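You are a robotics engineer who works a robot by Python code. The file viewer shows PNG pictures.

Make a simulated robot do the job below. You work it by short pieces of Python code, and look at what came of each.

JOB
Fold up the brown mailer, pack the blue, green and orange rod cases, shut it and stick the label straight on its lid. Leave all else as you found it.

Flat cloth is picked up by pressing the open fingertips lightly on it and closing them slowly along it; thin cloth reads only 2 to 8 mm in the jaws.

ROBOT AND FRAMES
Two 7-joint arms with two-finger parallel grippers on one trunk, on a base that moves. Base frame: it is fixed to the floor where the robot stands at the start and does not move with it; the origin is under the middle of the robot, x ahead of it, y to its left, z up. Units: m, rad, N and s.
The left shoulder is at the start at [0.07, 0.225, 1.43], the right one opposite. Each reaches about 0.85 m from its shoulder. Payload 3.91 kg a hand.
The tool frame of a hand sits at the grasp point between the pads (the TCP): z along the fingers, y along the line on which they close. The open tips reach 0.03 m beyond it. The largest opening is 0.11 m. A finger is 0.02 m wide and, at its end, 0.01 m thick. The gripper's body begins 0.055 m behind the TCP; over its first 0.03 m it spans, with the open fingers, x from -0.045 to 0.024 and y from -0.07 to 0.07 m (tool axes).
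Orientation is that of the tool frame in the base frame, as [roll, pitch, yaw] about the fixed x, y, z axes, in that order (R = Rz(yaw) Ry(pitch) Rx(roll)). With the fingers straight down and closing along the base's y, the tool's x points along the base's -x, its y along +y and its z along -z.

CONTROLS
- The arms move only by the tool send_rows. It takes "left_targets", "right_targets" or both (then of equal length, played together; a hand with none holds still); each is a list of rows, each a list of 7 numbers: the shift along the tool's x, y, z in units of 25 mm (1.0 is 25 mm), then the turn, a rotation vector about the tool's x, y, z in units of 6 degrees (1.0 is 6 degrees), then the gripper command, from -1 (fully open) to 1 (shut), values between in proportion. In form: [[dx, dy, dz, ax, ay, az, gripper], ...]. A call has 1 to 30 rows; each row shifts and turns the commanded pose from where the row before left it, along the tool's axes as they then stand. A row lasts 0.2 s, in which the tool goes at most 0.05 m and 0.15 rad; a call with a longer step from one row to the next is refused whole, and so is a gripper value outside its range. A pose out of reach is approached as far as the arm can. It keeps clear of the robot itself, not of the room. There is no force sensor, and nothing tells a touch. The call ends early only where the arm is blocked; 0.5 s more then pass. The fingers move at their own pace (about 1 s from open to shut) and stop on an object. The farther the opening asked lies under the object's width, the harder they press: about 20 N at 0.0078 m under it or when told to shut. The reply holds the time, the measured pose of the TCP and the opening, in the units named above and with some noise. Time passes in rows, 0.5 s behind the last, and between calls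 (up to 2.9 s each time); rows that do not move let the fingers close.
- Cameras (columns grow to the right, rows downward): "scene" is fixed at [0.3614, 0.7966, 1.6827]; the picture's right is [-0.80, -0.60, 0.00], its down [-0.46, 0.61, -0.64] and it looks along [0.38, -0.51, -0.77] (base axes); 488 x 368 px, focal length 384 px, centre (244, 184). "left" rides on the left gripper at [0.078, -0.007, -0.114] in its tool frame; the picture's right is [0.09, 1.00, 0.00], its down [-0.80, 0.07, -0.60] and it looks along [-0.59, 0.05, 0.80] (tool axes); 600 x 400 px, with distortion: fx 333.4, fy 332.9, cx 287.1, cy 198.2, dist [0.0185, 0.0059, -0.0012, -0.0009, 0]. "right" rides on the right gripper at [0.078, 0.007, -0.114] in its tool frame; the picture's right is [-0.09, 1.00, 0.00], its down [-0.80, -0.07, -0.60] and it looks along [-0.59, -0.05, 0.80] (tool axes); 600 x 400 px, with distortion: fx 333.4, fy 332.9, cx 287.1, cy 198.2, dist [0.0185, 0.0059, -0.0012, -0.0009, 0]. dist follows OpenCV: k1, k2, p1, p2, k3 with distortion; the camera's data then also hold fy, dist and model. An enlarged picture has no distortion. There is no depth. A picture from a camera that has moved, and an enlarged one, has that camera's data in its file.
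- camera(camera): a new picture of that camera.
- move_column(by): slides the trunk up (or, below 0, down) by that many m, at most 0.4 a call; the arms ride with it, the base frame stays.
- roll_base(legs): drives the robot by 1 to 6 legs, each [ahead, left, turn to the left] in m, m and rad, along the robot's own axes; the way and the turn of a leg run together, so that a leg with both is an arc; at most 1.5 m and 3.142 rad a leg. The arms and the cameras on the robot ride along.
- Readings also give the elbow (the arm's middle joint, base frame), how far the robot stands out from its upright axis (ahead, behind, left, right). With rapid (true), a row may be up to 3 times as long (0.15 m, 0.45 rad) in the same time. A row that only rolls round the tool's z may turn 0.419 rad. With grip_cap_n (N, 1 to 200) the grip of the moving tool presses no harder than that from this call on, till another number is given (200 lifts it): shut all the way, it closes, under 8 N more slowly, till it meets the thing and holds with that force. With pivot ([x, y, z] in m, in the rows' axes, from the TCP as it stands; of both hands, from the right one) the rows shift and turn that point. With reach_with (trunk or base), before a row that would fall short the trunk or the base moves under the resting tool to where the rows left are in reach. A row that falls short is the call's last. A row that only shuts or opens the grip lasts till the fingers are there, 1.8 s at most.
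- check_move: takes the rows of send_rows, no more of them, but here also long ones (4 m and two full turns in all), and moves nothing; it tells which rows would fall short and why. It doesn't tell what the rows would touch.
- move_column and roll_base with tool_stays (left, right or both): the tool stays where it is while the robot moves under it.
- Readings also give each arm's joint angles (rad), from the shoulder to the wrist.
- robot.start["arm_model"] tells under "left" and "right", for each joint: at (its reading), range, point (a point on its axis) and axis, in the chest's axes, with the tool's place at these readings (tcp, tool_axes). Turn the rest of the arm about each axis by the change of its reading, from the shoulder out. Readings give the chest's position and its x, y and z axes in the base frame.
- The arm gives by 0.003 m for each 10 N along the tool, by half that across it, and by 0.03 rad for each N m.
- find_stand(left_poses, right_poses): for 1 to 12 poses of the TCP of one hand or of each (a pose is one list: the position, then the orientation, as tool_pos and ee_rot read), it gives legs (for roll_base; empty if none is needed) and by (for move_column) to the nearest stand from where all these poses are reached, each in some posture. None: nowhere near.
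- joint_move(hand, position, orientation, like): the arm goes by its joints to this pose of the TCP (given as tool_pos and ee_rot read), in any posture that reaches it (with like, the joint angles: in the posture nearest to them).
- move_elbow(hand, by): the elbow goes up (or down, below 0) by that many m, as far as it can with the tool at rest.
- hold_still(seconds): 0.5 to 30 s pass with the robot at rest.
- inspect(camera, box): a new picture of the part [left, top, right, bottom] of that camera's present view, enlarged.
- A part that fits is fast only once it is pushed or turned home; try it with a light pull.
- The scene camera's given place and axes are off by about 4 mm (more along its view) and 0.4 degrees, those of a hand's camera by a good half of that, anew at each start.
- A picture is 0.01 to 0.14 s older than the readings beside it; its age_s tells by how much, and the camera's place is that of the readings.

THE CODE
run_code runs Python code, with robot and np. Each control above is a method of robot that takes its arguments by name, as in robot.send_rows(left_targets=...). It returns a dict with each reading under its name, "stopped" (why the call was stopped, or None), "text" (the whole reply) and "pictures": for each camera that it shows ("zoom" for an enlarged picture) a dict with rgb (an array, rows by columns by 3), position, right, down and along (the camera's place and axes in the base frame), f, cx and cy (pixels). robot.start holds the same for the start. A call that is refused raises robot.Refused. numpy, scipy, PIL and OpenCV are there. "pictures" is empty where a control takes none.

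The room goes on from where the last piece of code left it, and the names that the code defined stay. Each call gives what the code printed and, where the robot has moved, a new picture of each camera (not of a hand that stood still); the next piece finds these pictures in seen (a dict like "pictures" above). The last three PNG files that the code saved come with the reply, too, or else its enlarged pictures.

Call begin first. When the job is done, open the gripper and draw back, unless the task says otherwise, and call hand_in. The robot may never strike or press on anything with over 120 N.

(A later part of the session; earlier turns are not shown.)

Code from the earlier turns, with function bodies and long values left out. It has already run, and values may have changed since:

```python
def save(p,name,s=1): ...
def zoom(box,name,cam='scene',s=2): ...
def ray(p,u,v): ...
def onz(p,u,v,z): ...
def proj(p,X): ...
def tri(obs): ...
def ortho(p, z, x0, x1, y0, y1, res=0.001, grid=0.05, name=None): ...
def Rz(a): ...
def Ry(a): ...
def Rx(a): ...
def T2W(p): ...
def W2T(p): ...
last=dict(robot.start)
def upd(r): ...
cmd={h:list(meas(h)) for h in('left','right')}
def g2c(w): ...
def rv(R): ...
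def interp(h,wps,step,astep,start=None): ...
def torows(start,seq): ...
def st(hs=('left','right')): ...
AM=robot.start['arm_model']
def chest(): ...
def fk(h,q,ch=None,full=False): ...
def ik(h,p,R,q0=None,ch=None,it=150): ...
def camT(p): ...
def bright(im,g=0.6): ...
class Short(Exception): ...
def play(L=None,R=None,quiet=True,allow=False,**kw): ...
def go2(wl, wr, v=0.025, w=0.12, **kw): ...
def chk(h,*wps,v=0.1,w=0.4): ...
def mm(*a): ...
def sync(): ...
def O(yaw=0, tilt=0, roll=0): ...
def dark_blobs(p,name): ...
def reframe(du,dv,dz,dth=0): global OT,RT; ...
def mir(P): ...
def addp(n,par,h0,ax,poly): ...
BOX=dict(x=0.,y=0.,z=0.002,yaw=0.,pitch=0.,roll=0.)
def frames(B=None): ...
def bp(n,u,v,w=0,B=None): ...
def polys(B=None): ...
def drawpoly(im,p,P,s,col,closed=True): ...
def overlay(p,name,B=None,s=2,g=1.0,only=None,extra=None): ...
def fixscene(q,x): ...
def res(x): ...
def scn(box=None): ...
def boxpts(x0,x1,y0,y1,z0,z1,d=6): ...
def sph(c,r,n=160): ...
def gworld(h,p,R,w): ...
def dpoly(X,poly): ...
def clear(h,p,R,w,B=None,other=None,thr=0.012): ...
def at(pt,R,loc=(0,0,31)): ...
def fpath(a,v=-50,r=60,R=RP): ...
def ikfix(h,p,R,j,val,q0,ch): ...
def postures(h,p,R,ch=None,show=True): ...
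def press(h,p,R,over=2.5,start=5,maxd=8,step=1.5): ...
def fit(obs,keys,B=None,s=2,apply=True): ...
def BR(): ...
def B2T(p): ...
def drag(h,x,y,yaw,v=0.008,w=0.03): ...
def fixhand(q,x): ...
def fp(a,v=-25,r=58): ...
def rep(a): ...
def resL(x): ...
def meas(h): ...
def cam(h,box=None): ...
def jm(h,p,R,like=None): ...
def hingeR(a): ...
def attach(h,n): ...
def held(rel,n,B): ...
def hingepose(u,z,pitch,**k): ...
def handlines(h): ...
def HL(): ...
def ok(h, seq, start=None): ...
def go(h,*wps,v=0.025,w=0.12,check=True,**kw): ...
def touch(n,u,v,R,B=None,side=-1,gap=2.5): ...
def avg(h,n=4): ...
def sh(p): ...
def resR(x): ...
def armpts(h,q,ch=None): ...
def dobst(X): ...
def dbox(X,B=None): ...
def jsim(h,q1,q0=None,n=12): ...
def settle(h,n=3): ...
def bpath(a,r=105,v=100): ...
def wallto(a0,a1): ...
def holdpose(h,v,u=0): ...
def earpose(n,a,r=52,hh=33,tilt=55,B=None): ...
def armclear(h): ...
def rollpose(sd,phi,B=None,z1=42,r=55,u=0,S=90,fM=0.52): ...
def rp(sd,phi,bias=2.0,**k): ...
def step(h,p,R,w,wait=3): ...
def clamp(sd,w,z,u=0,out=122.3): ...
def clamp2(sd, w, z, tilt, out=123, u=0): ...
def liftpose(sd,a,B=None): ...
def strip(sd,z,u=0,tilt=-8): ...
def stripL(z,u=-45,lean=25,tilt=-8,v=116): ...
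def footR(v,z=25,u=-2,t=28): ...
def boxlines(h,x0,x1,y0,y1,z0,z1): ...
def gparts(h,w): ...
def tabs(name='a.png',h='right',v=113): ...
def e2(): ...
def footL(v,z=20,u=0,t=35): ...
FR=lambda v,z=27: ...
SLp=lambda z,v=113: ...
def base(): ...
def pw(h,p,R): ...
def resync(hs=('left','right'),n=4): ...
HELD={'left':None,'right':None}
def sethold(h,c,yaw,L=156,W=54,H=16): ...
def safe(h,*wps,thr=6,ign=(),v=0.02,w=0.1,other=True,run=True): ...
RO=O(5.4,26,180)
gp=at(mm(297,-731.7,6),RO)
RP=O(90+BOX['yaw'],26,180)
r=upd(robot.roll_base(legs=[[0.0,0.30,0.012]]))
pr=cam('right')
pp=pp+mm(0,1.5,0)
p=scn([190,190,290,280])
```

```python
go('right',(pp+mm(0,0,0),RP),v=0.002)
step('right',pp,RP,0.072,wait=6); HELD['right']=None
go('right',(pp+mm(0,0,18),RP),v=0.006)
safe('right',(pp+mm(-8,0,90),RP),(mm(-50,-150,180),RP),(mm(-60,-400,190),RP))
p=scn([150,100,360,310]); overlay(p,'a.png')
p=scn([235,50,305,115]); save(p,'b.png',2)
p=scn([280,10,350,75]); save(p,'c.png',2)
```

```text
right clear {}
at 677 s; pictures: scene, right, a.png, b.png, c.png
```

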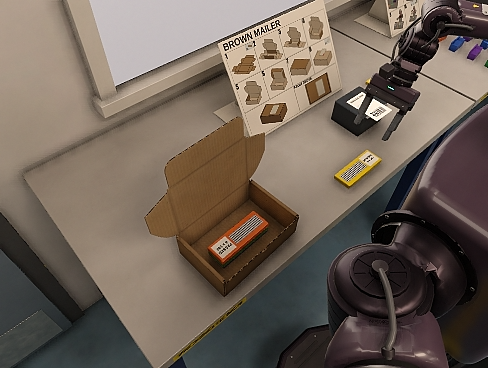

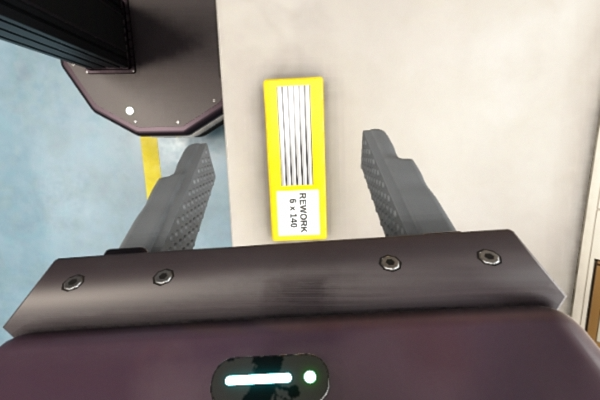

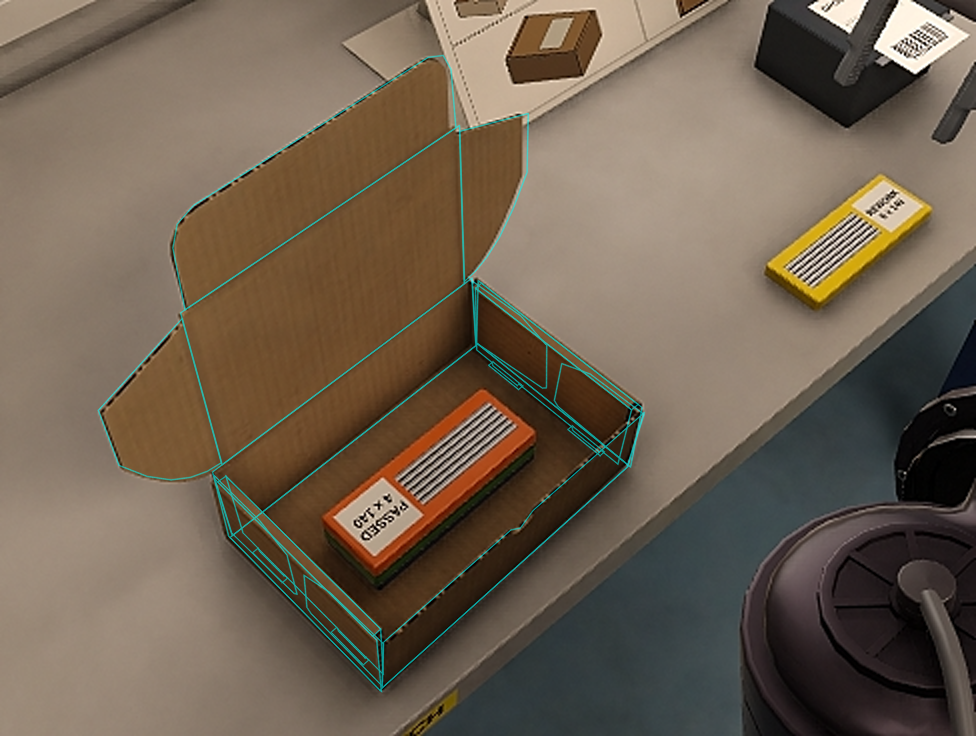

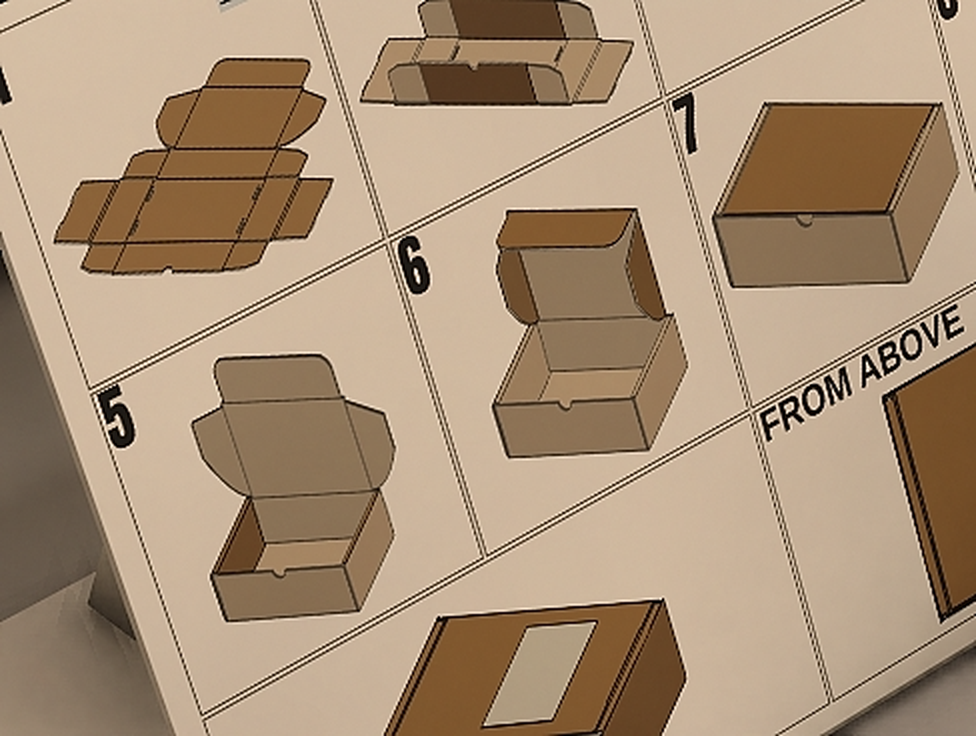

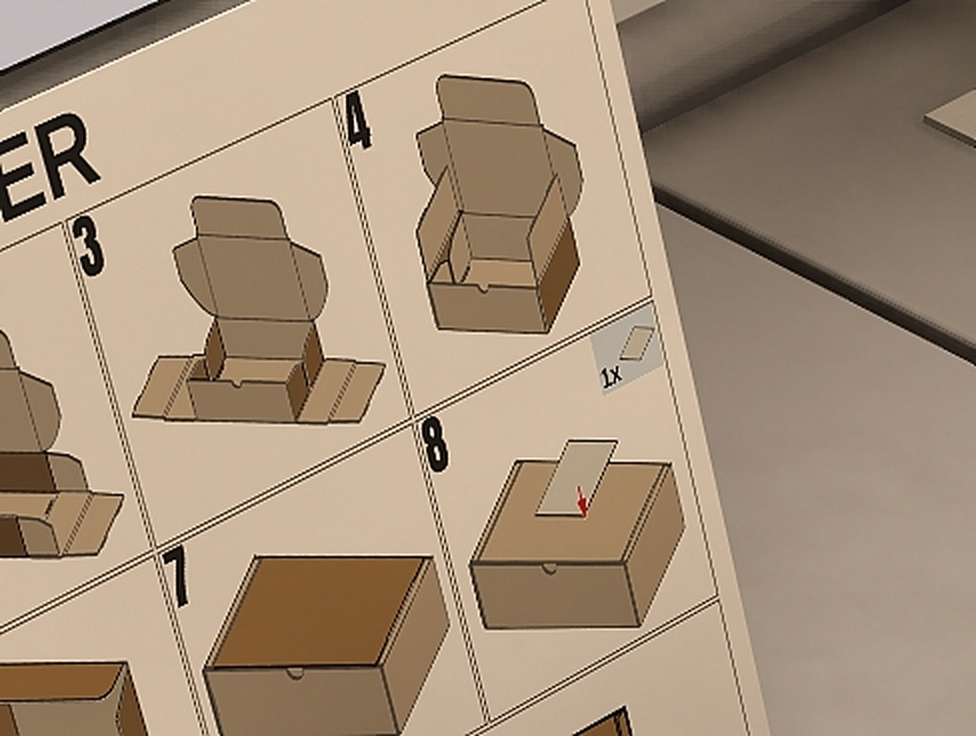

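```python
BOX.update(x=-0.0215,y=0.011)
def Bw(**k):
    B=dict(BOX); B.update(k); return B
def frameR(z,x):
    z=np.array(z,float);z/=np.linalg.norm(z); x=np.array(x,float); x-=z*(x@z); x/=np.linalg.norm(x); return np.stack([x,np.cross(z,x),z],1)
def wfork(sd,a,back=0,s=100,r=36,g=35,w=0.008,lead=0,B=None):
    sg=1 if sd=='L' else -1; B=dict(B or BOX); B['W'+sd]=a; Rp,t=frames(B)['W'+sd]; g=np.radians(g)
    R=Rp@Rx(np.radians(sg*lead))@frameR([-np.cos(g),-sg*np.sin(g),0],[0,-sg,0])
    return at(Rp@mm(151.5+s,sg*(110.7+r),0)+t,R,(0,0,31+back)),R,w
def tfork(a,v=-50,back=0,r=30,w=0.008,lead=0,B=None):
    B=dict(B or BOX); B['T']=a; Rp,t=frames(B)['T']
    R=Rp@Ry(np.radians(-lead))@frameR([-1,0,0],[0,1,0])
    R=Rp@Ry(np.radians(-lead))@frameR([-1,0,0],[0,0,-1])@Rz(np.pi/2)
    return at(Rp@mm(303+r,v,0)+t,R,(0,0,31+back)),R,w
def corner(sd,phi,a=96,s=116,w=0.056,gapA=0,B=None,beta=None):
    sg=1 if sd=='L' else -1; B=dict(B or BOX); B['lid']=180-B['B']-phi; B['W'+sd]=a; F=frames(B); Rl,tl=F['lid']; Rw,tw=F['W'+sd]
    beta=np.radians(np.interp(phi,[20,35,90],[65,55,18]) if beta is None else beta)
    S=np.array([1.,0,0]);Wv=np.array([0,sg,0.]);D=np.array([0,0,1.])
    z=-S*np.cos(beta)+(D-Wv)/np.sqrt(2)*np.sin(beta); x=-(D-Wv)/np.sqrt(2)*np.cos(beta)-S*np.sin(beta)
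    R=Rl@frameR(z,x); G=gparts('left',w); fs=[G[k][G[k][:,2]>0.002]@R.T for k in('f+','f-')]
    if fs[0].mean(0)@Rl[:,2]>fs[1].mean(0)@Rl[:,2]: fs=fs[::-1]
    A,Bf=fs; nl=Rl[:,2]; nw=Rw[:,2]; h0=Rl@mm(151.5,sg*110.7,0)+tl
    M=np.array([nl,nw,Rl[:,0]]); iB=np.argmax(Bf@nw)
    b=np.array([nl@h0-(1.4+gapA)/1000-(A@nl).max(),nw@h0-0.0014-(Bf@nw).max(),Rl[:,0]@h0+s/1000-Bf[iB]@Rl[:,0]])
    return np.linalg.solve(M,b),R,w
def track(h,poses,ch,q0=None):
    q=q0; out=[]
    for x in poses:
        q,e,P=ik(h,x[0],x[1],q0=q,ch=ch,it=80); out.append((e,q))
    rng=np.array(AM[h]['range']); Q=np.array([o[1] for o in out])
    return round(max(o[0] for o in out)*1000,1),np.round(np.minimum(Q-rng[:,0],rng[:,1]-Q).min(0),2)
print(np.round(tfork(0)[1],2),np.round(tfork(95)[1],2))
cR0=chest()[1]
for bu,bz in((-520,430),(-520,500),(-580,430),(-580,500)):
    ch=(mm(bu,10,bz),cR0); print(bu,bz)
    print(' wf',track('right',[wfork('R',a) for a in range(0,101,20)],ch))
    print(' tf',track('right',[tfork(a) for a in range(0,111,15)],ch))
    print(' co',track('right',[corner('R',a) for a in range(90,20,-10)],ch))
    print(' coL',track('left',[corner('L',a) for a in range(90,20,-10)],ch,q0=last['right_joint angles']))
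```

```text
[[ 0.06 -1.   -0.04]
 [-1.   -0.06 -0.  ]
 [-0.    0.04 -1.  ]] [[ 0.06  0.04  1.  ]
 [-1.    0.    0.06]
 [ 0.   -1.    0.04]]
-520 430
 wf (np.float64(0.1), array([1.05, 0.86, 0.5 , 0.58, 0.24, 1.16, 0.62]))
 tf (np.float64(487.5), array([0.02, 0.02, 0.02, 0.02, 0.02, 0.02, 0.02]))
 co (np.float64(0.2), array([1.03, 0.51, 0.26, 0.67, 0.26, 1.  , 2.62]))
 coL (np.float64(0.1), array([1.03, 0.65, 0.38, 0.56, 0.24, 1.14, 2.73]))
-520 500
 wf (np.float64(0.1), array([1.29, 0.89, 0.5 , 0.64, 0.26, 1.22, 0.59]))
 tf (np.float64(426.0), array([0.02, 0.02, 0.02, 0.02, 0.02, 0.02, 0.02]))
 co (np.float64(0.2), array([1.21, 0.52, 0.35, 0.78, 0.25, 1.16, 2.46]))
 coL (np.float64(0.1), array([1.2 , 0.66, 0.46, 0.67, 0.25, 1.29, 2.56]))
-580 430
 wf (np.float64(0.1), array([1.16, 0.75, 0.27, 0.77, 0.26, 0.88, 0.69]))
 tf (np.float64(643.9), array([0.88, 0.02, 0.02, 0.02, 0.02, 0.02, 0.02]))
 co (np.float64(82.3), array([1.1 , 0.31, 0.02, 0.59, 0.31, 0.6 , 2.55]))
 coL (np.float64(14.4), array([1.09, 0.38, 0.02, 0.65, 0.27, 0.74, 2.67]))
-580 500
 wf (np.float64(0.1), array([1.32, 0.72, 0.28, 0.68, 0.29, 0.92, 0.68]))
 tf (np.float64(666.3), array([1.29, 0.02, 0.02, 0.02, 0.02, 0.02, 0.02]))
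 co (np.float64(74.5), array([1.26, 0.29, 0.02, 0.48, 0.31, 0.67, 2.41]))
 coL (np.float64(0.4), array([1.24, 0.38, 0.04, 0.58, 0.29, 0.84, 2.52]))
at 677 s; pictures: none, as the robot has not moved
```

```python
def tside(sd,a,back=0,r=40,v=82,g=20,w=0.008,lead=0,flip=1,B=None):
    sg=1 if sd=='L' else -1; B=dict(B or BOX); B['T']=a; Rp,t=frames(B)['T']; g=np.radians(g)
    R=Rp@Ry(np.radians(-lead))@frameR([-np.sin(g),-sg*np.cos(g),0],[flip,0,0])
    return at(Rp@mm(303+r,sg*v,0)+t,R,(0,0,31+back)),R,w
for bu,bz in((-520,430),(-520,500)):
    ch=(mm(bu,10,bz),cR0); print(bu,bz)
    for g in(0,20,40,60):
        for flip in(1,-1):
            print(' ts',g,flip,track('right',[tside('R',a,g=g,flip=flip) for a in range(0,111,15)],ch))
    for v in(-80,0,80):
        print([round(ik('right',*tfork(a,v)[:2],ch=ch)[1]*1000) for a in range(0,111,15)])
```

```text
-520 430
 ts 0 1 (np.float64(0.3), array([1.5 , 1.07, 0.27, 1.09, 0.32, 0.8 , 0.06]))
 ts 0 -1 (np.float64(466.0), array([1.8 , 0.6 , 0.82, 0.26, 0.02, 0.02, 0.02]))
 ts 20 1 (np.float64(56.9), array([1.23, 1.13, 0.02, 0.81, 0.31, 0.93, 0.02]))
 ts 20 -1 (np.float64(755.1), array([0.02, 0.44, 0.02, 0.02, 0.02, 1.17, 0.02]))
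 ts 40 1 (np.float64(121.1), array([1.13, 1.04, 0.02, 0.51, 0.29, 1.05, 0.02]))
 ts 40 -1 (np.float64(612.8), array([0.02, 0.02, 0.02, 0.02, 0.02, 0.02, 0.02]))
 ts 60 1 (np.float64(185.3), array([0.95, 0.83, 0.02, 0.32, 0.06, 1.11, 0.02]))
 ts 60 -1 (np.float64(497.2), array([0.02, 0.02, 0.02, 0.07, 0.02, 0.02, 0.02]))
[405, 0, 0, 0, 0, 0, 0, 0]
[352, 0, 0, 0, 0, 0, 0, 0]
[83, 0, 0, 0, 0, 0, 0, 0]
-520 500
 ts 0 1 (np.float64(0.4), array([1.7 , 0.94, 0.42, 0.76, 0.17, 0.74, 0.17]))
 ts 0 -1 (np.float64(557.0), array([1.91, 0.53, 0.86, 0.11, 0.02, 0.02, 0.02]))
 ts 20 1 (np.float64(42.0), array([1.45, 1.01, 0.02, 0.93, 0.16, 0.92, 0.02]))
 ts 20 -1 (np.float64(751.5), array([1.73, 0.18, 0.02, 0.02, 0.02, 0.18, 0.02]))
 ts 40 1 (np.float64(111.1), array([1.23, 1.03, 0.02, 0.62, 0.14, 1.11, 0.02]))
 ts 40 -1 (np.float64(845.9), array([0.02, 0.02, 0.02, 0.02, 0.02, 0.02, 0.02]))
 ts 60 1 (np.float64(161.5), array([1.11, 0.85, 0.02, 0.42, 0.02, 1.24, 0.02]))
 ts 60 -1 (np.float64(548.5), array([0.02, 0.02, 0.02, 0.09, 0.02, 0.02, 0.02]))
[427, 0, 0, 0, 0, 0, 0, 0]
[380, 0, 0, 0, 0, 0, 0, 0]
[150, 0, 0, 0, 0, 0, 0, 0]
at 677 s; pictures: none, as the robot has not moved
```

```python
r=upd(robot.move_column(by=0.06)); print(r['stopped'])
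r=upd(robot.roll_base(legs=[[-0.078,0.118,0.02]])); print(r['stopped'],base(),chest()[0])
sync(); resync(n=3); st()
ch=chest()
print([round(ik('right',*tfork(a,-30,lead=20,back=b)[:2],ch=ch)[1]*1000) for a,b in((0,50),(0,0),(20,0),(50,0),(100,0))])
for sd,h in(('L','left'),('R','right')):
    x=wfork(sd,0,back=60,w=0.04); print(np.round(x[0]*1000),np.round(x[1],2))
    print([clear(h,*wfork(sd,a),Bw(**{'W'+sd:a})) for a in(0,45,95)])
```

```text
None
None (array([-516.,    6.]), np.float64(1.0)) [-0.5156  0.0095  0.4896]
left resync [ 0.3 -1.5 -0. ] [ 0.1  0.  -0.1]
right resync [ 0.9 -1.5 -1. ] [-0.1  0.   0. ]
left p [-297.7  642.2  231. ] err [ 0.1 -0.1  0. ] rot err [-0.  0. -0.] open 0.0718 q [ 1.33  2.28 -1.54  1.89 -1.03  0.1  -1.56]
right p [-131.8 -273.3  247.4] err [ 0.2 -0.1  0. ] rot err [-0.  0.  0.] open 0.0724 q [ 1.54  1.48 -1.53  2.07 -1.34  0.39 -2.56]
[0, 0, 0, 0, 0]
[ 56. 215. 252.] [[ 0.07 -1.   -0.  ]
 [-0.82 -0.06 -0.57]
 [ 0.57  0.04 -0.82]]
[{'f/WL': 4.0}, {'f/WL': 4.0}, {'f/WL': 4.0}]
[  80. -182.  252.] [[-0.02  1.   -0.07]
 [ 0.82  0.06  0.57]
 [ 0.57 -0.04 -0.82]]
[{'f/WR': 4.0}, {'f/WR': 4.0}, {'f/WR': 4.0}]
at 682 s; pictures: scene, right, left
```

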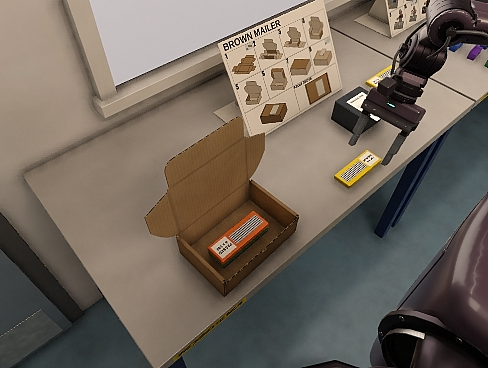

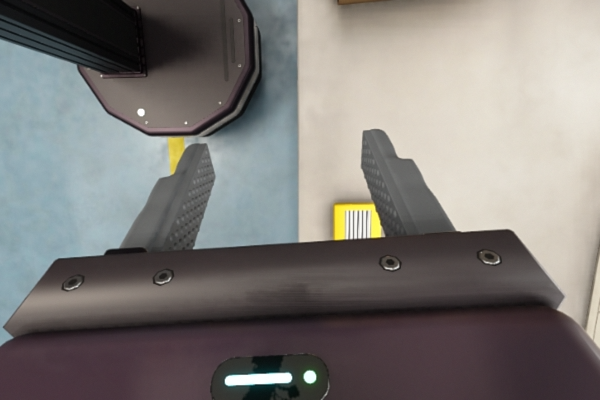

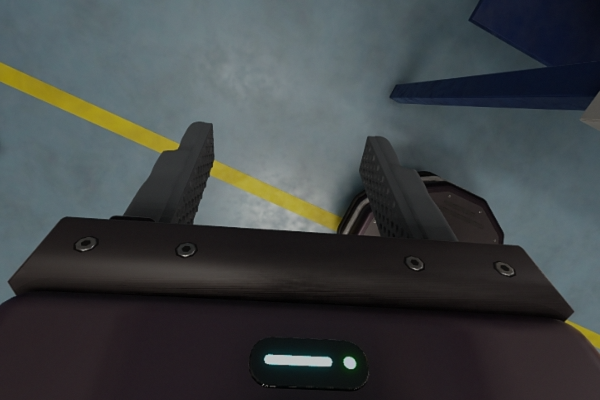

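```python
xl=wfork('L',0,back=60,w=0.04); xr=wfork('R',0,back=60,w=0.04)
safe('right',(mm(0,-240,260),xr[1]),xr)
safe('left',(mm(-120,480,250),O(-30,25,180)),(mm(0,300,260),xl[1]),xl)
st()
pl=cam('left'); overlay(pl,'a.png',g=0.6,only=['WL','lid','T','SL','ML'],s=1)
pr=cam('right'); overlay(pr,'b.png',only=['WR','lid','T','SR','MR'],s=1)
```

```text
right clear {}
left clear {}
left p [ 56.1 213.6 252.6] err [-0.2 -1.4  1. ] rot err [ 0.1 -0.3 -0.1] open 0.0397 q [ 1.61  0.83 -1.66  1.33 -1.2   0.56 -2.49]
right p [  80.4 -183.5  253.4] err [ 0.  -1.5  1.8] rot err [ 0.  -0.  -0.3] open 0.0403 q [ 1.67  0.72 -1.77  1.16 -1.22  0.69 -2.62]
at 692 s; pictures: scene, right, left, a.png, b.png
```

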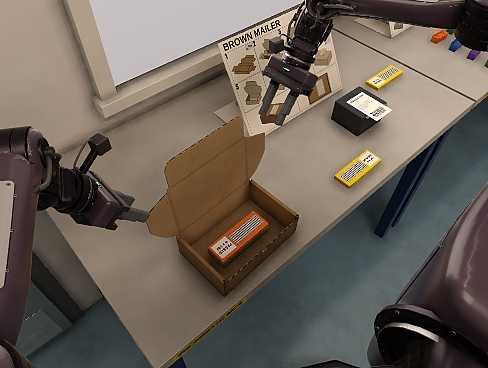

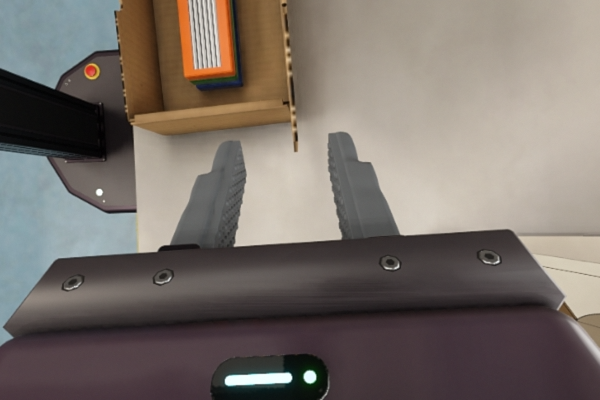

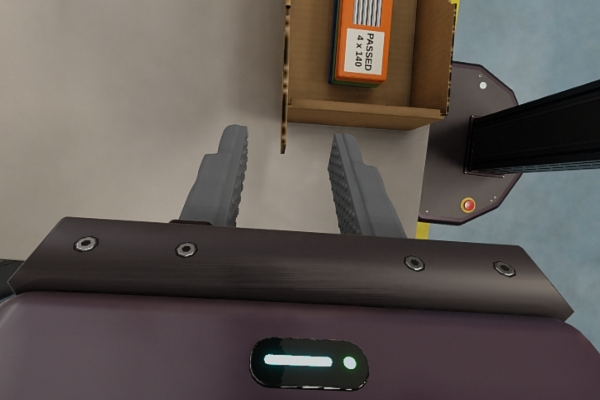

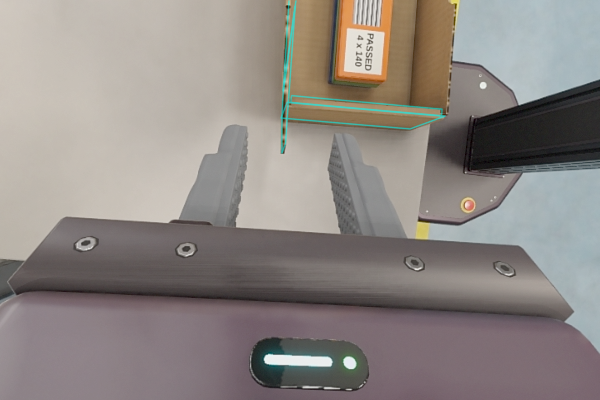

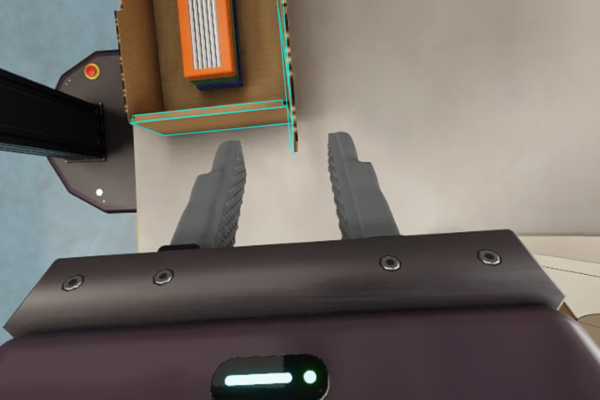

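```python
go2([wfork('L',0,w=0.04)],[wfork('R',0,w=0.04)],v=0.01)
play(L=[wfork('L',0)]*6,R=[wfork('R',0)]*6)
A=range(5,51,5)
play(L=[wfork('L',a) for a in A],R=[wfork('R',a) for a in A])
st(); BOX.update(WL=48,WR=48)
pl=cam('left'); overlay(pl,'a.png',g=0.6,only=['WL','lid','T','SL','ML'],s=1)
pr=cam('right'); overlay(pr,'b.png',only=['WR','lid','T','SR','MR'],s=1)
p=scn([130,90,340,300]); overlay(p,'c.png',only=['WL','WR','lid','T','F'])
```

```text
left p [ 14.5 157.3 205.1] err [-1.8 -1.5  0.8] rot err [ 0.3 -0.2 -0.4] open 0.0087 q [ 1.34  0.99 -1.48  1.93 -0.93 -0.26 -1.42]
right p [  34.6 -132.9  205.8] err [ 0.6 -1.7  1.5] rot err [ 0.3 -0.1 -0. ] open 0.0078 q [ 1.4   0.99 -1.55  1.86 -0.89 -0.15 -1.52]
at 698 s; pictures: scene, right, left, a.png, b.png, c.png
```

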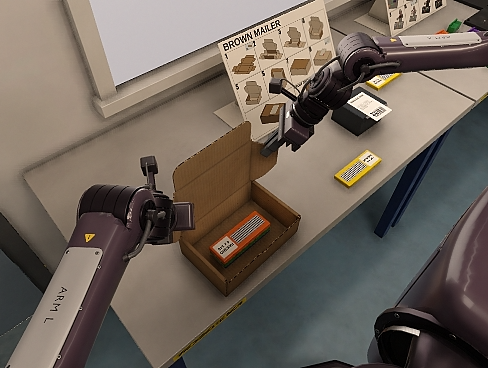

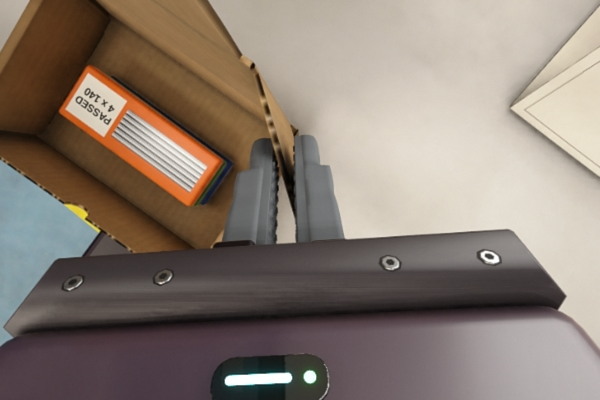

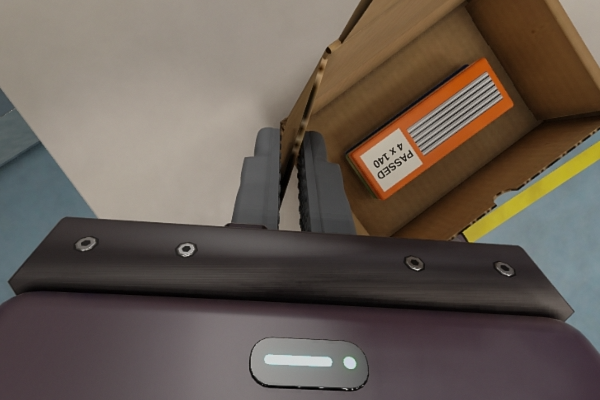

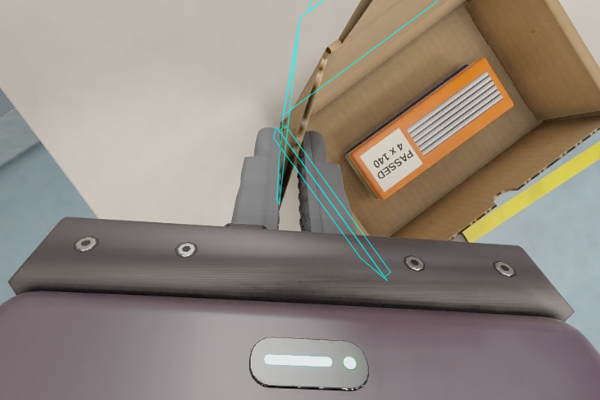

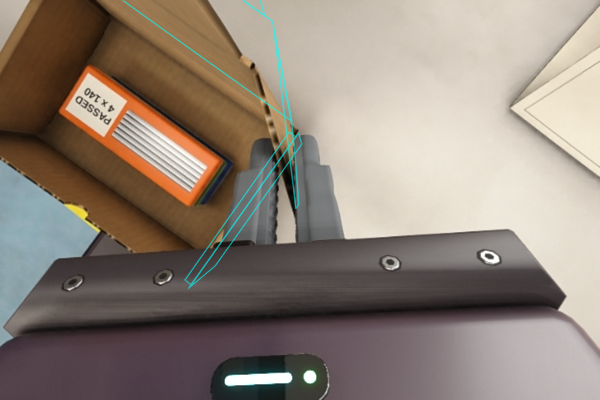

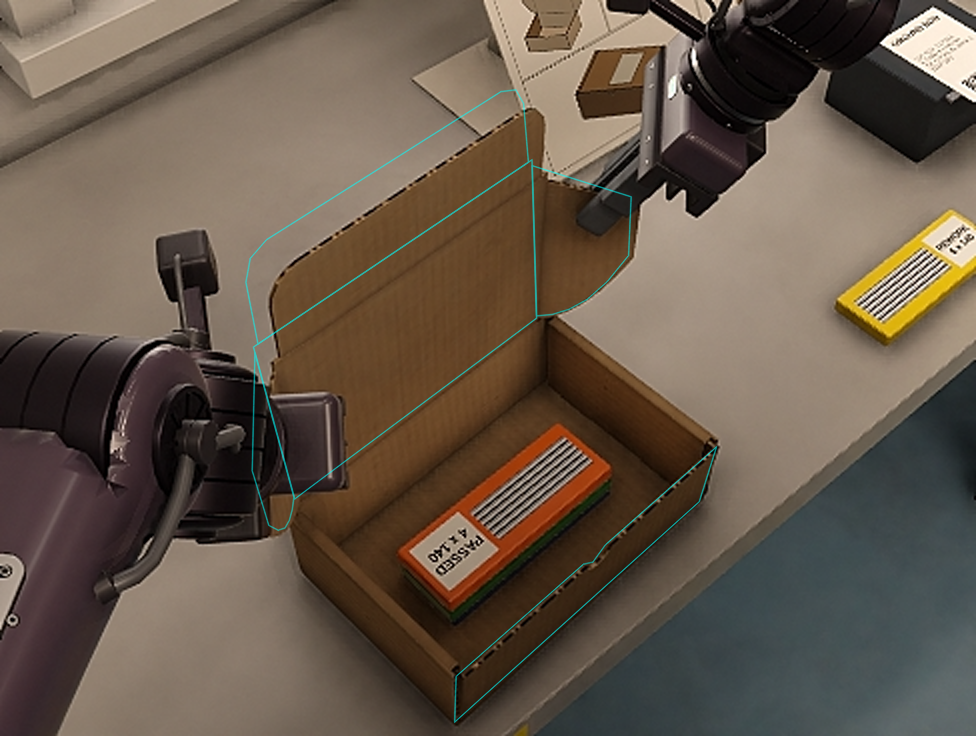

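```python
BOX.update(lid=6)
A=range(54,97,4)
play(L=[wfork('L',a,lead=4) for a in A],R=[wfork('R',a,lead=4) for a in A])
st(); BOX.update(WL=90,WR=90)
pl=cam('left'); overlay(pl,'a.png',g=0.6,only=['WL','lid','T','SL','ML'],s=2)
pr=cam('right'); overlay(pr,'b.png',only=['WR','lid','T','SR','MR'],s=2)
p=scn([130,90,340,300]); overlay(p,'c.png',only=['WL','WR','lid','T','F'])
```

```text
Traceback (most recent call last):
  File "code151", line 4, in <module>
    play(L=[wfork('L',a,lead=4) for a in A],R=[wfork('R',a,lead=4) for a in A])
    ~~~~^^^^^^^^^^^^^^^^^^^^^^^^^^^^^^^^^^^^^^^^^^^^^^^^^^^^^^^^^^^^^^^^^^^^^^^
  File "code11", line 12, in play
    r=upd(robot.send_rows(**a,**kw))
          ~~~~~~~~~~~~~~~^^^^^^^^^^
Refused: row 1 steps farther than a row can; nothing moved
at 698 s; pictures: scene
```

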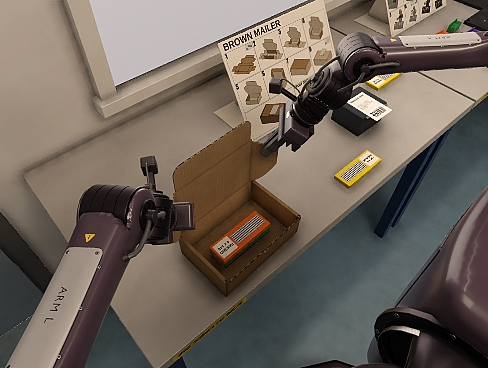

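```python
BOX.update(lid=3.5)
A=list(range(54,95,5))
go2([wfork('L',a,lead=min(6,(a-50)/3)) for a in A],[wfork('R',a,lead=min(6,(a-50)/3)) for a in A],w=0.06)
st(); BOX.update(WL=90,WR=90)
pl=cam('left'); overlay(pl,'a.png',g=0.6,only=['WL','lid','T','SL','ML'],s=2)
pr=cam('right'); overlay(pr,'b.png',only=['WR','lid','T','SR','MR'],s=2)
p=scn([130,90,340,300]); overlay(p,'c.png',only=['WL','WR','lid','T','F'])
```

```text
left p [  3.5 117.8 203.5] err [ 0.3 -0.  -0.1] rot err [-0.1  0.1 -0.2] open 0.0078 q [ 1.53  0.51 -1.68  1.88 -1.46 -0.68  0.01]
right p [ 16.3 -93.7 204.3] err [ 0.3 -1.7  0.7] rot err [ 0.2 -0.2 -0. ] open 0.008 q [ 1.47  0.59 -1.62  1.89 -1.4  -0.7  -0.18]
at 702 s; pictures: scene, right, left, a.png, b.png, c.png
```

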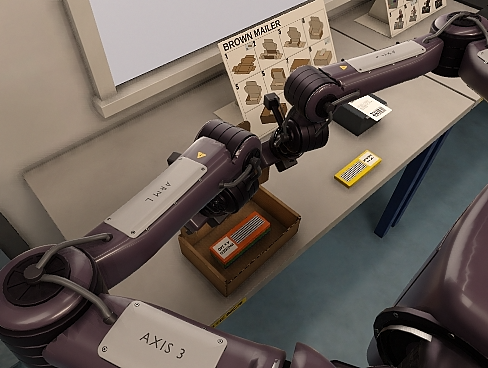

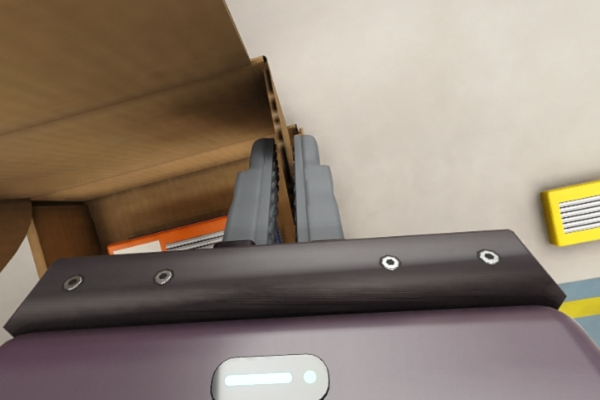

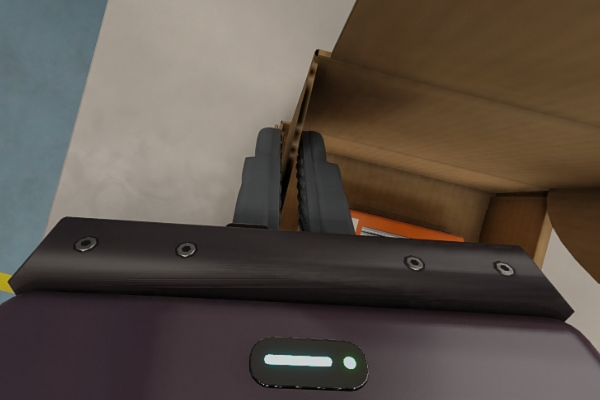

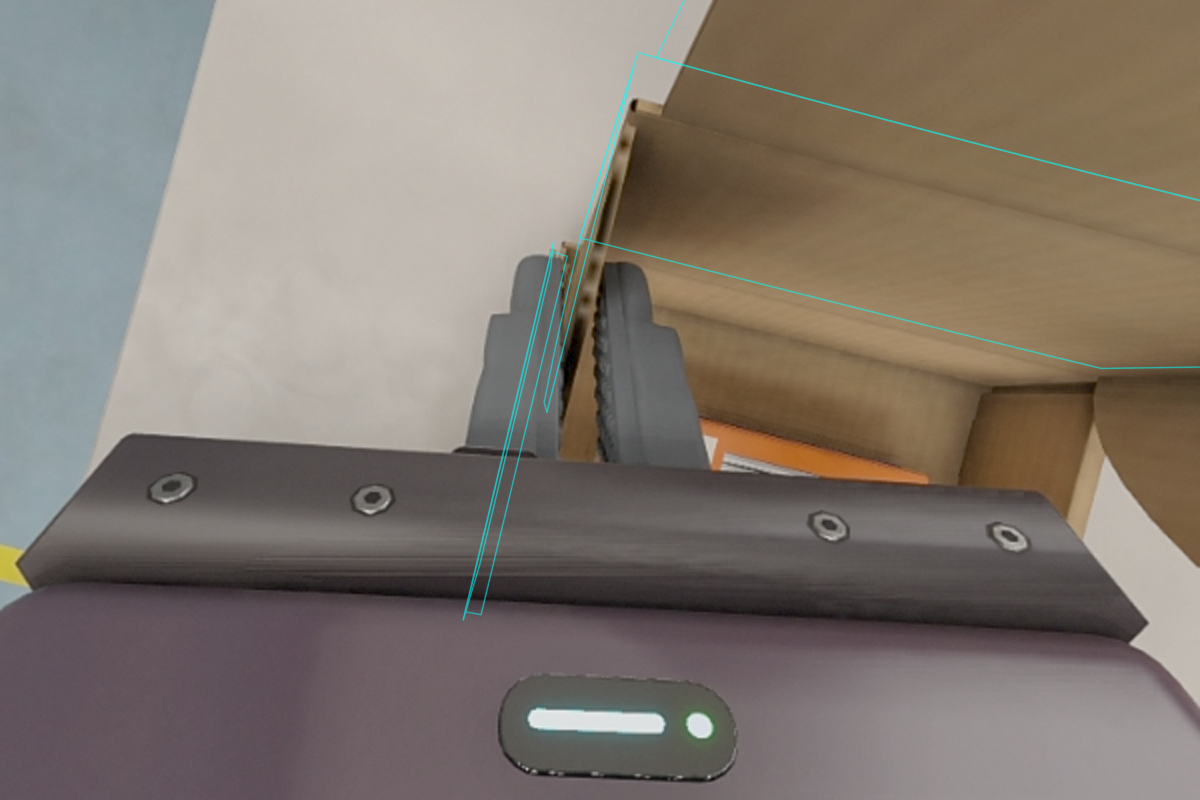

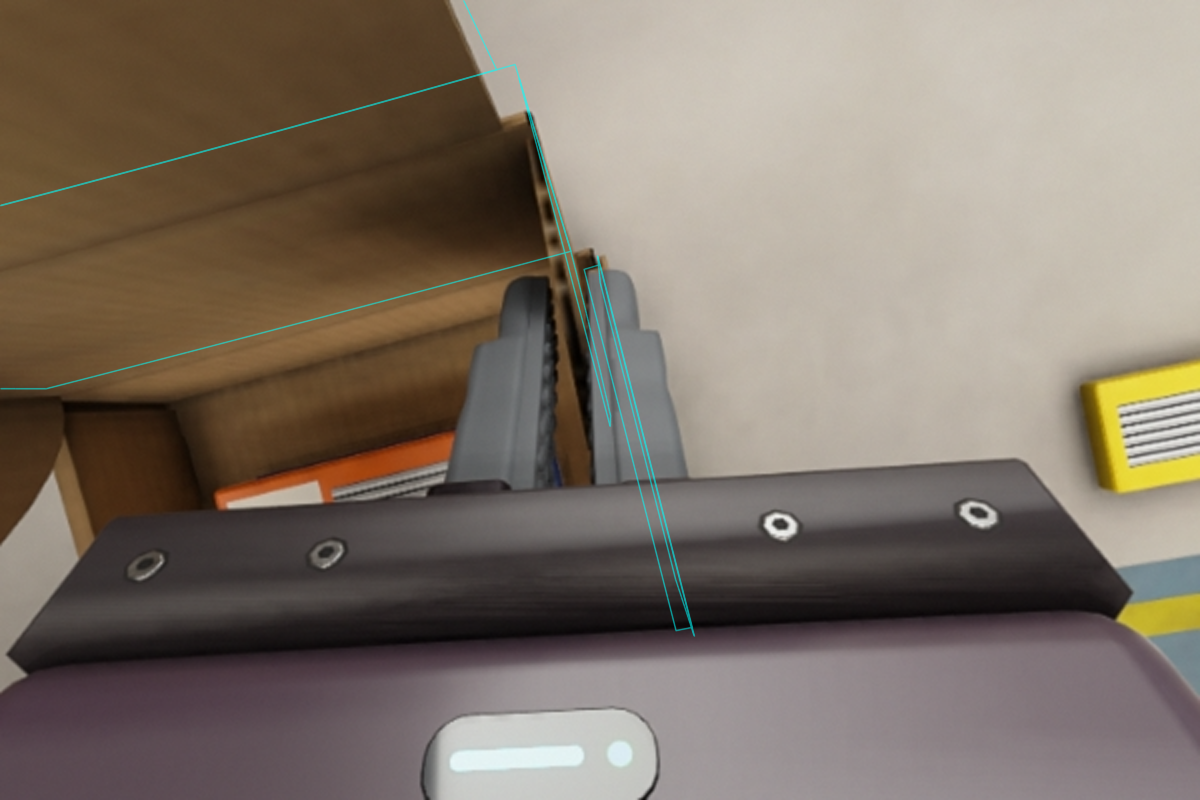

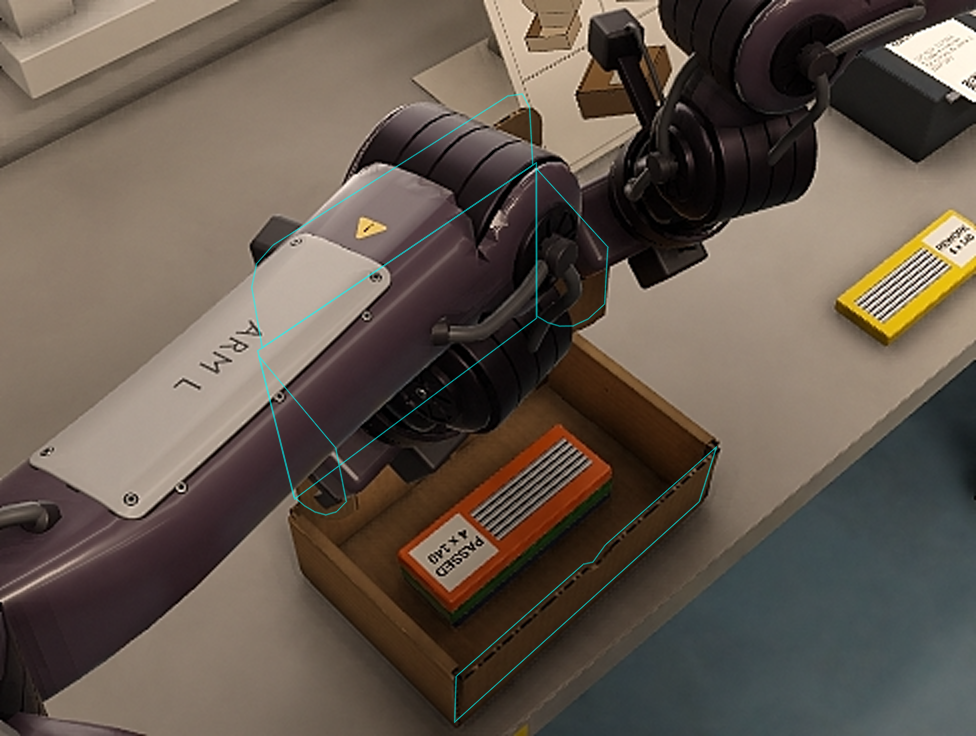

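```python
upd(robot.hold_still(seconds=1))
BOX.update(lid=3)
A=[90,85,80,75,70,65,60]
go2([wfork('L',a,lead=(a-60)/7) for a in A],[wfork('R',a,lead=(a-60)/7) for a in A],w=0.07)
play(L=[wfork('L',60,w=0.036)]*5,R=[wfork('R',60,w=0.036)]*5)
go2([wfork('L',60,back=70,w=0.036)],[wfork('R',60,back=70,w=0.036)],v=0.012)
BOX.update(WL=56,WR=56)
pl=cam('left'); overlay(pl,'a.png',g=0.6,only=['WL','lid','T','SL','ML'],s=2)
pr=cam('right'); overlay(pr,'b.png',only=['WR','lid','T','SR','MR'],s=2)
p=scn([130,90,340,300]); overlay(p,'c.png',only=['WL','WR','lid','T','F'])
```

```text
at 710 s; pictures: scene, right, left, a.png, b.png, c.png
```

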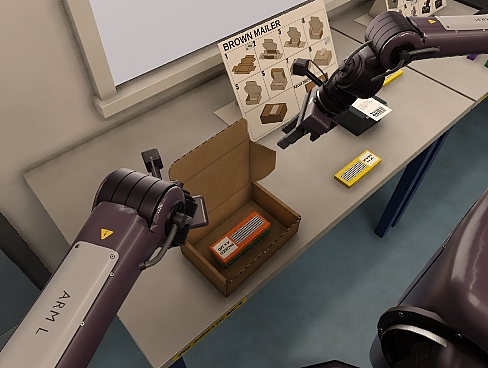

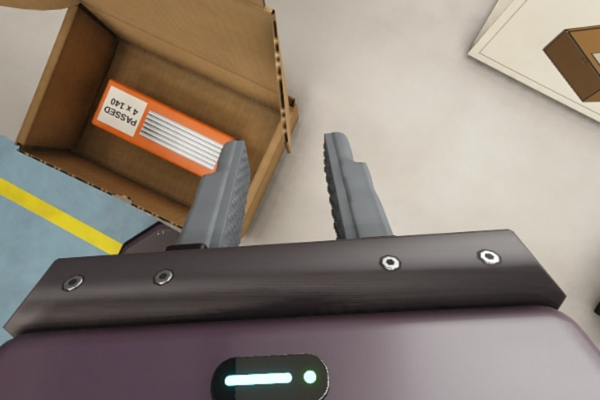

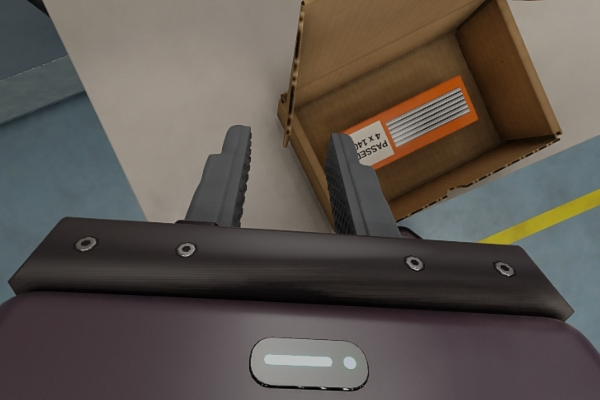

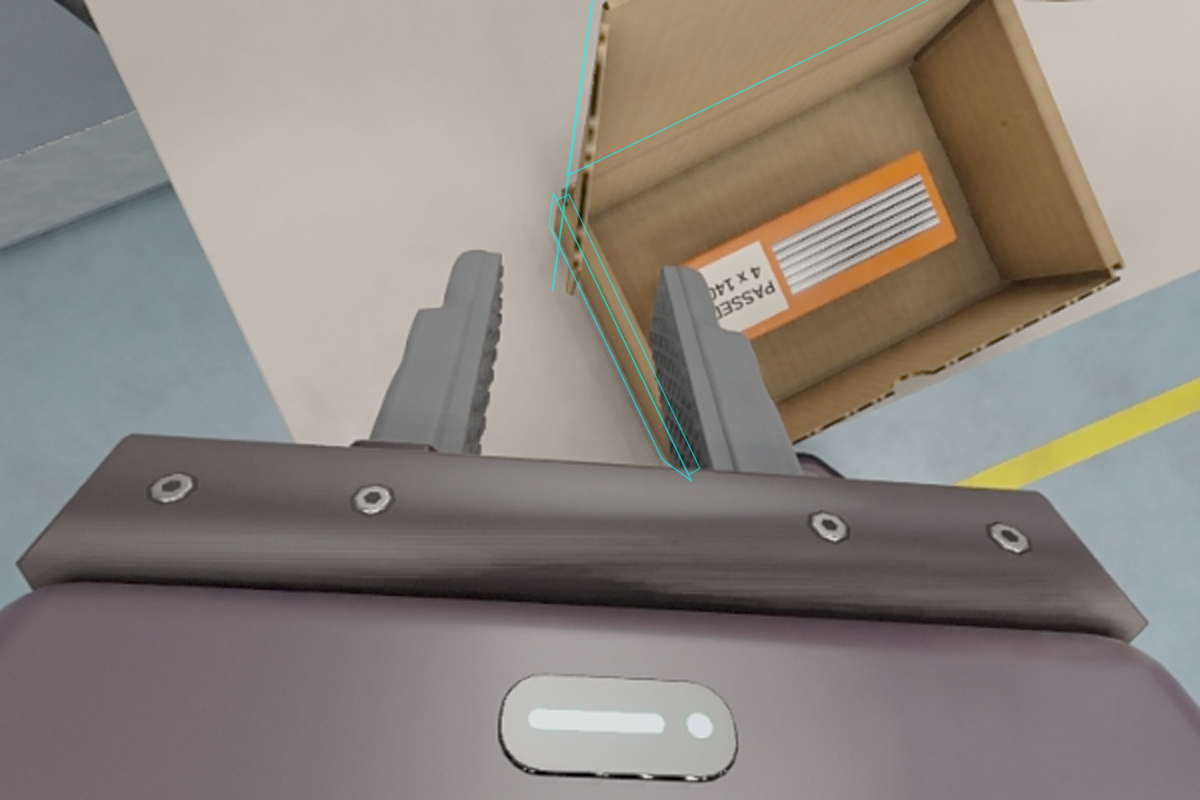

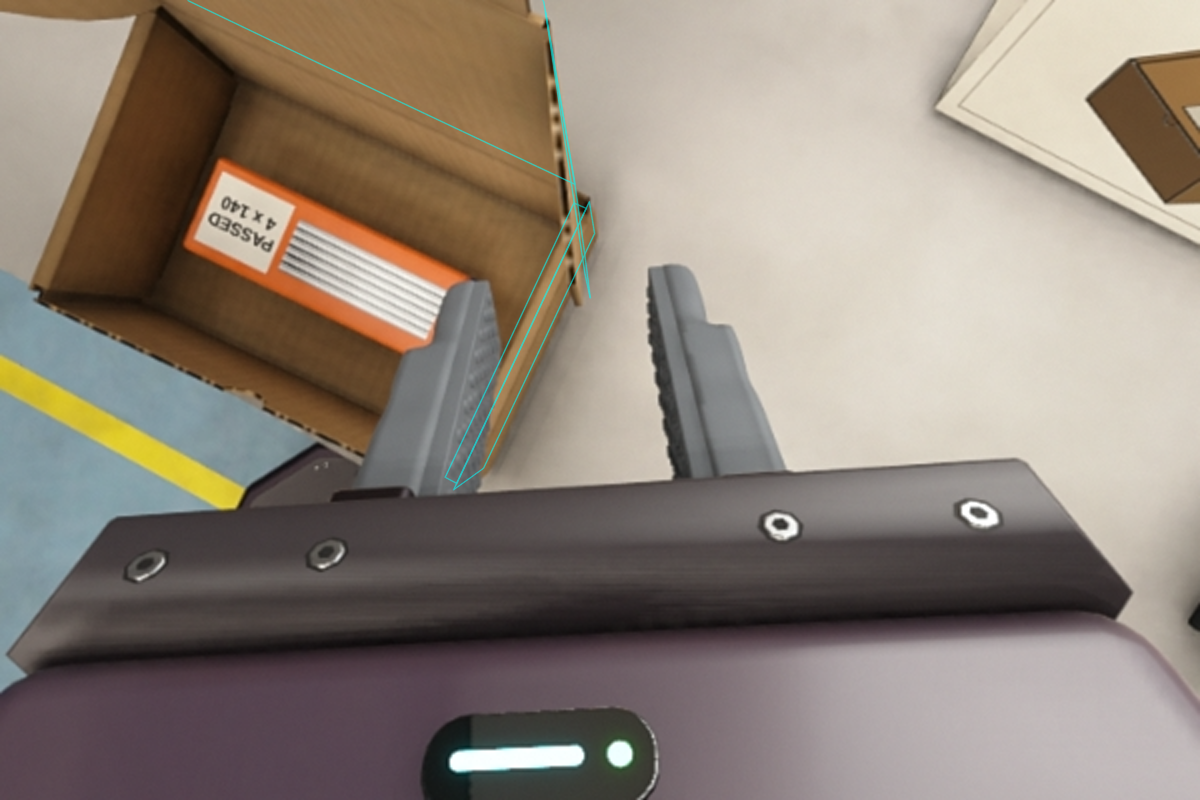

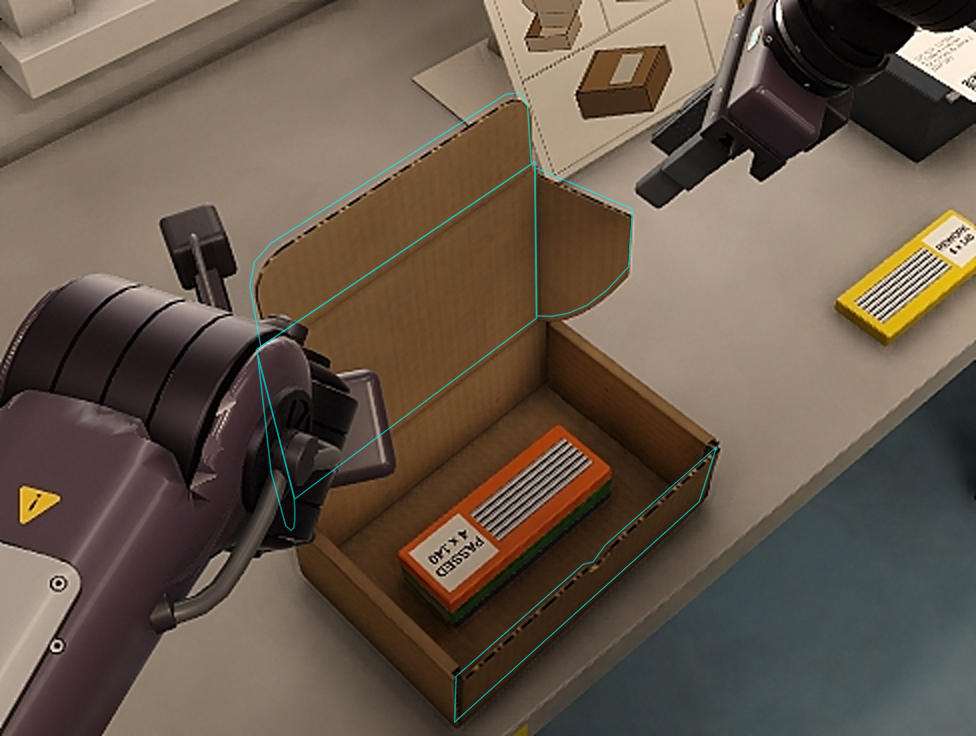

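```python
BOX.update(WL=58,WR=58,lid=3.2,B=86.3)
safe('left',(mm(-10,300,290),O(-90,20,180)),(mm(0,360,270),O(-90,75,180),0.10))
def tf(a,lead,w,up=0,v=-20,r=32):
    x=tfork(a,v,0,r,w,lead); Rp=frames(Bw(T=a))['T'][0]
    return x[0]+Rp[:,0]*up/1000+Rp[:,2]*(-0.0),x[1],w
def tf(a,lead,w,up=0,v=-20,r=32):
    # fork centred on the flap half way along the overlap
    x=tfork(a,v,0,r,w,lead); Rp=frames(Bw(T=a))['T'][0]
    return x[0]+Rp[:,0]*up/1000-Rp[:,2]*0.018*np.tan(np.radians(lead)),x[1],w
x0=tf(0,18,0.05,up=52)
print(clear('right',*tf(0,18,0.05)),clear('right',*tf(0,18,0.016)))
safe('right',(mm(-10,-170,350),x0[1]),x0)
st()
pl=cam('left'); overlay(pl,'a.png',g=0.6,only=['WL','lid','T','SL','ML'],s=1)
pr=cam('right'); overlay(pr,'b.png',only=['WR','lid','T','SR','MR'],s=1)
print(ok('right',interp('right',[tf(0,18,0.05)]+[tf(a,max(6,18-a/4),0.016) for a in range(0,101,10)],0.02,0.1)))
```

```text
left clear {}
{} {'f/T': 1.8}
right clear {}
left p [ -0.4 359.4 271.6] err [-0.4 -0.6  1.6] rot err [ 0.2 -0.1  0.1] open 0.0998 q [ 1.64  1.11 -2.06  1.13 -0.74  1.5  -2.69]
right p [ 58.3  -5.3 345.5] err [-1.2 -1.1  3.2] rot err [ 0.2  0.1 -0.2] open 0.0503 q [ 2.1   0.21 -1.96  1.48 -1.24  0.25  1.23]
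CHECK right 24 right hand would fall short: row 19, 20, 21, 22, 23, 24 (row 19: joint 5 at its end (1 is at the shoulder); short by 0.005 m and 0.087 rad; another posture of the arm reaches the last pose; with reach_with the robot looks for a place from which the rows are in reach)
False
at 723 s; pictures: scene, right, left, a.png, b.png
```

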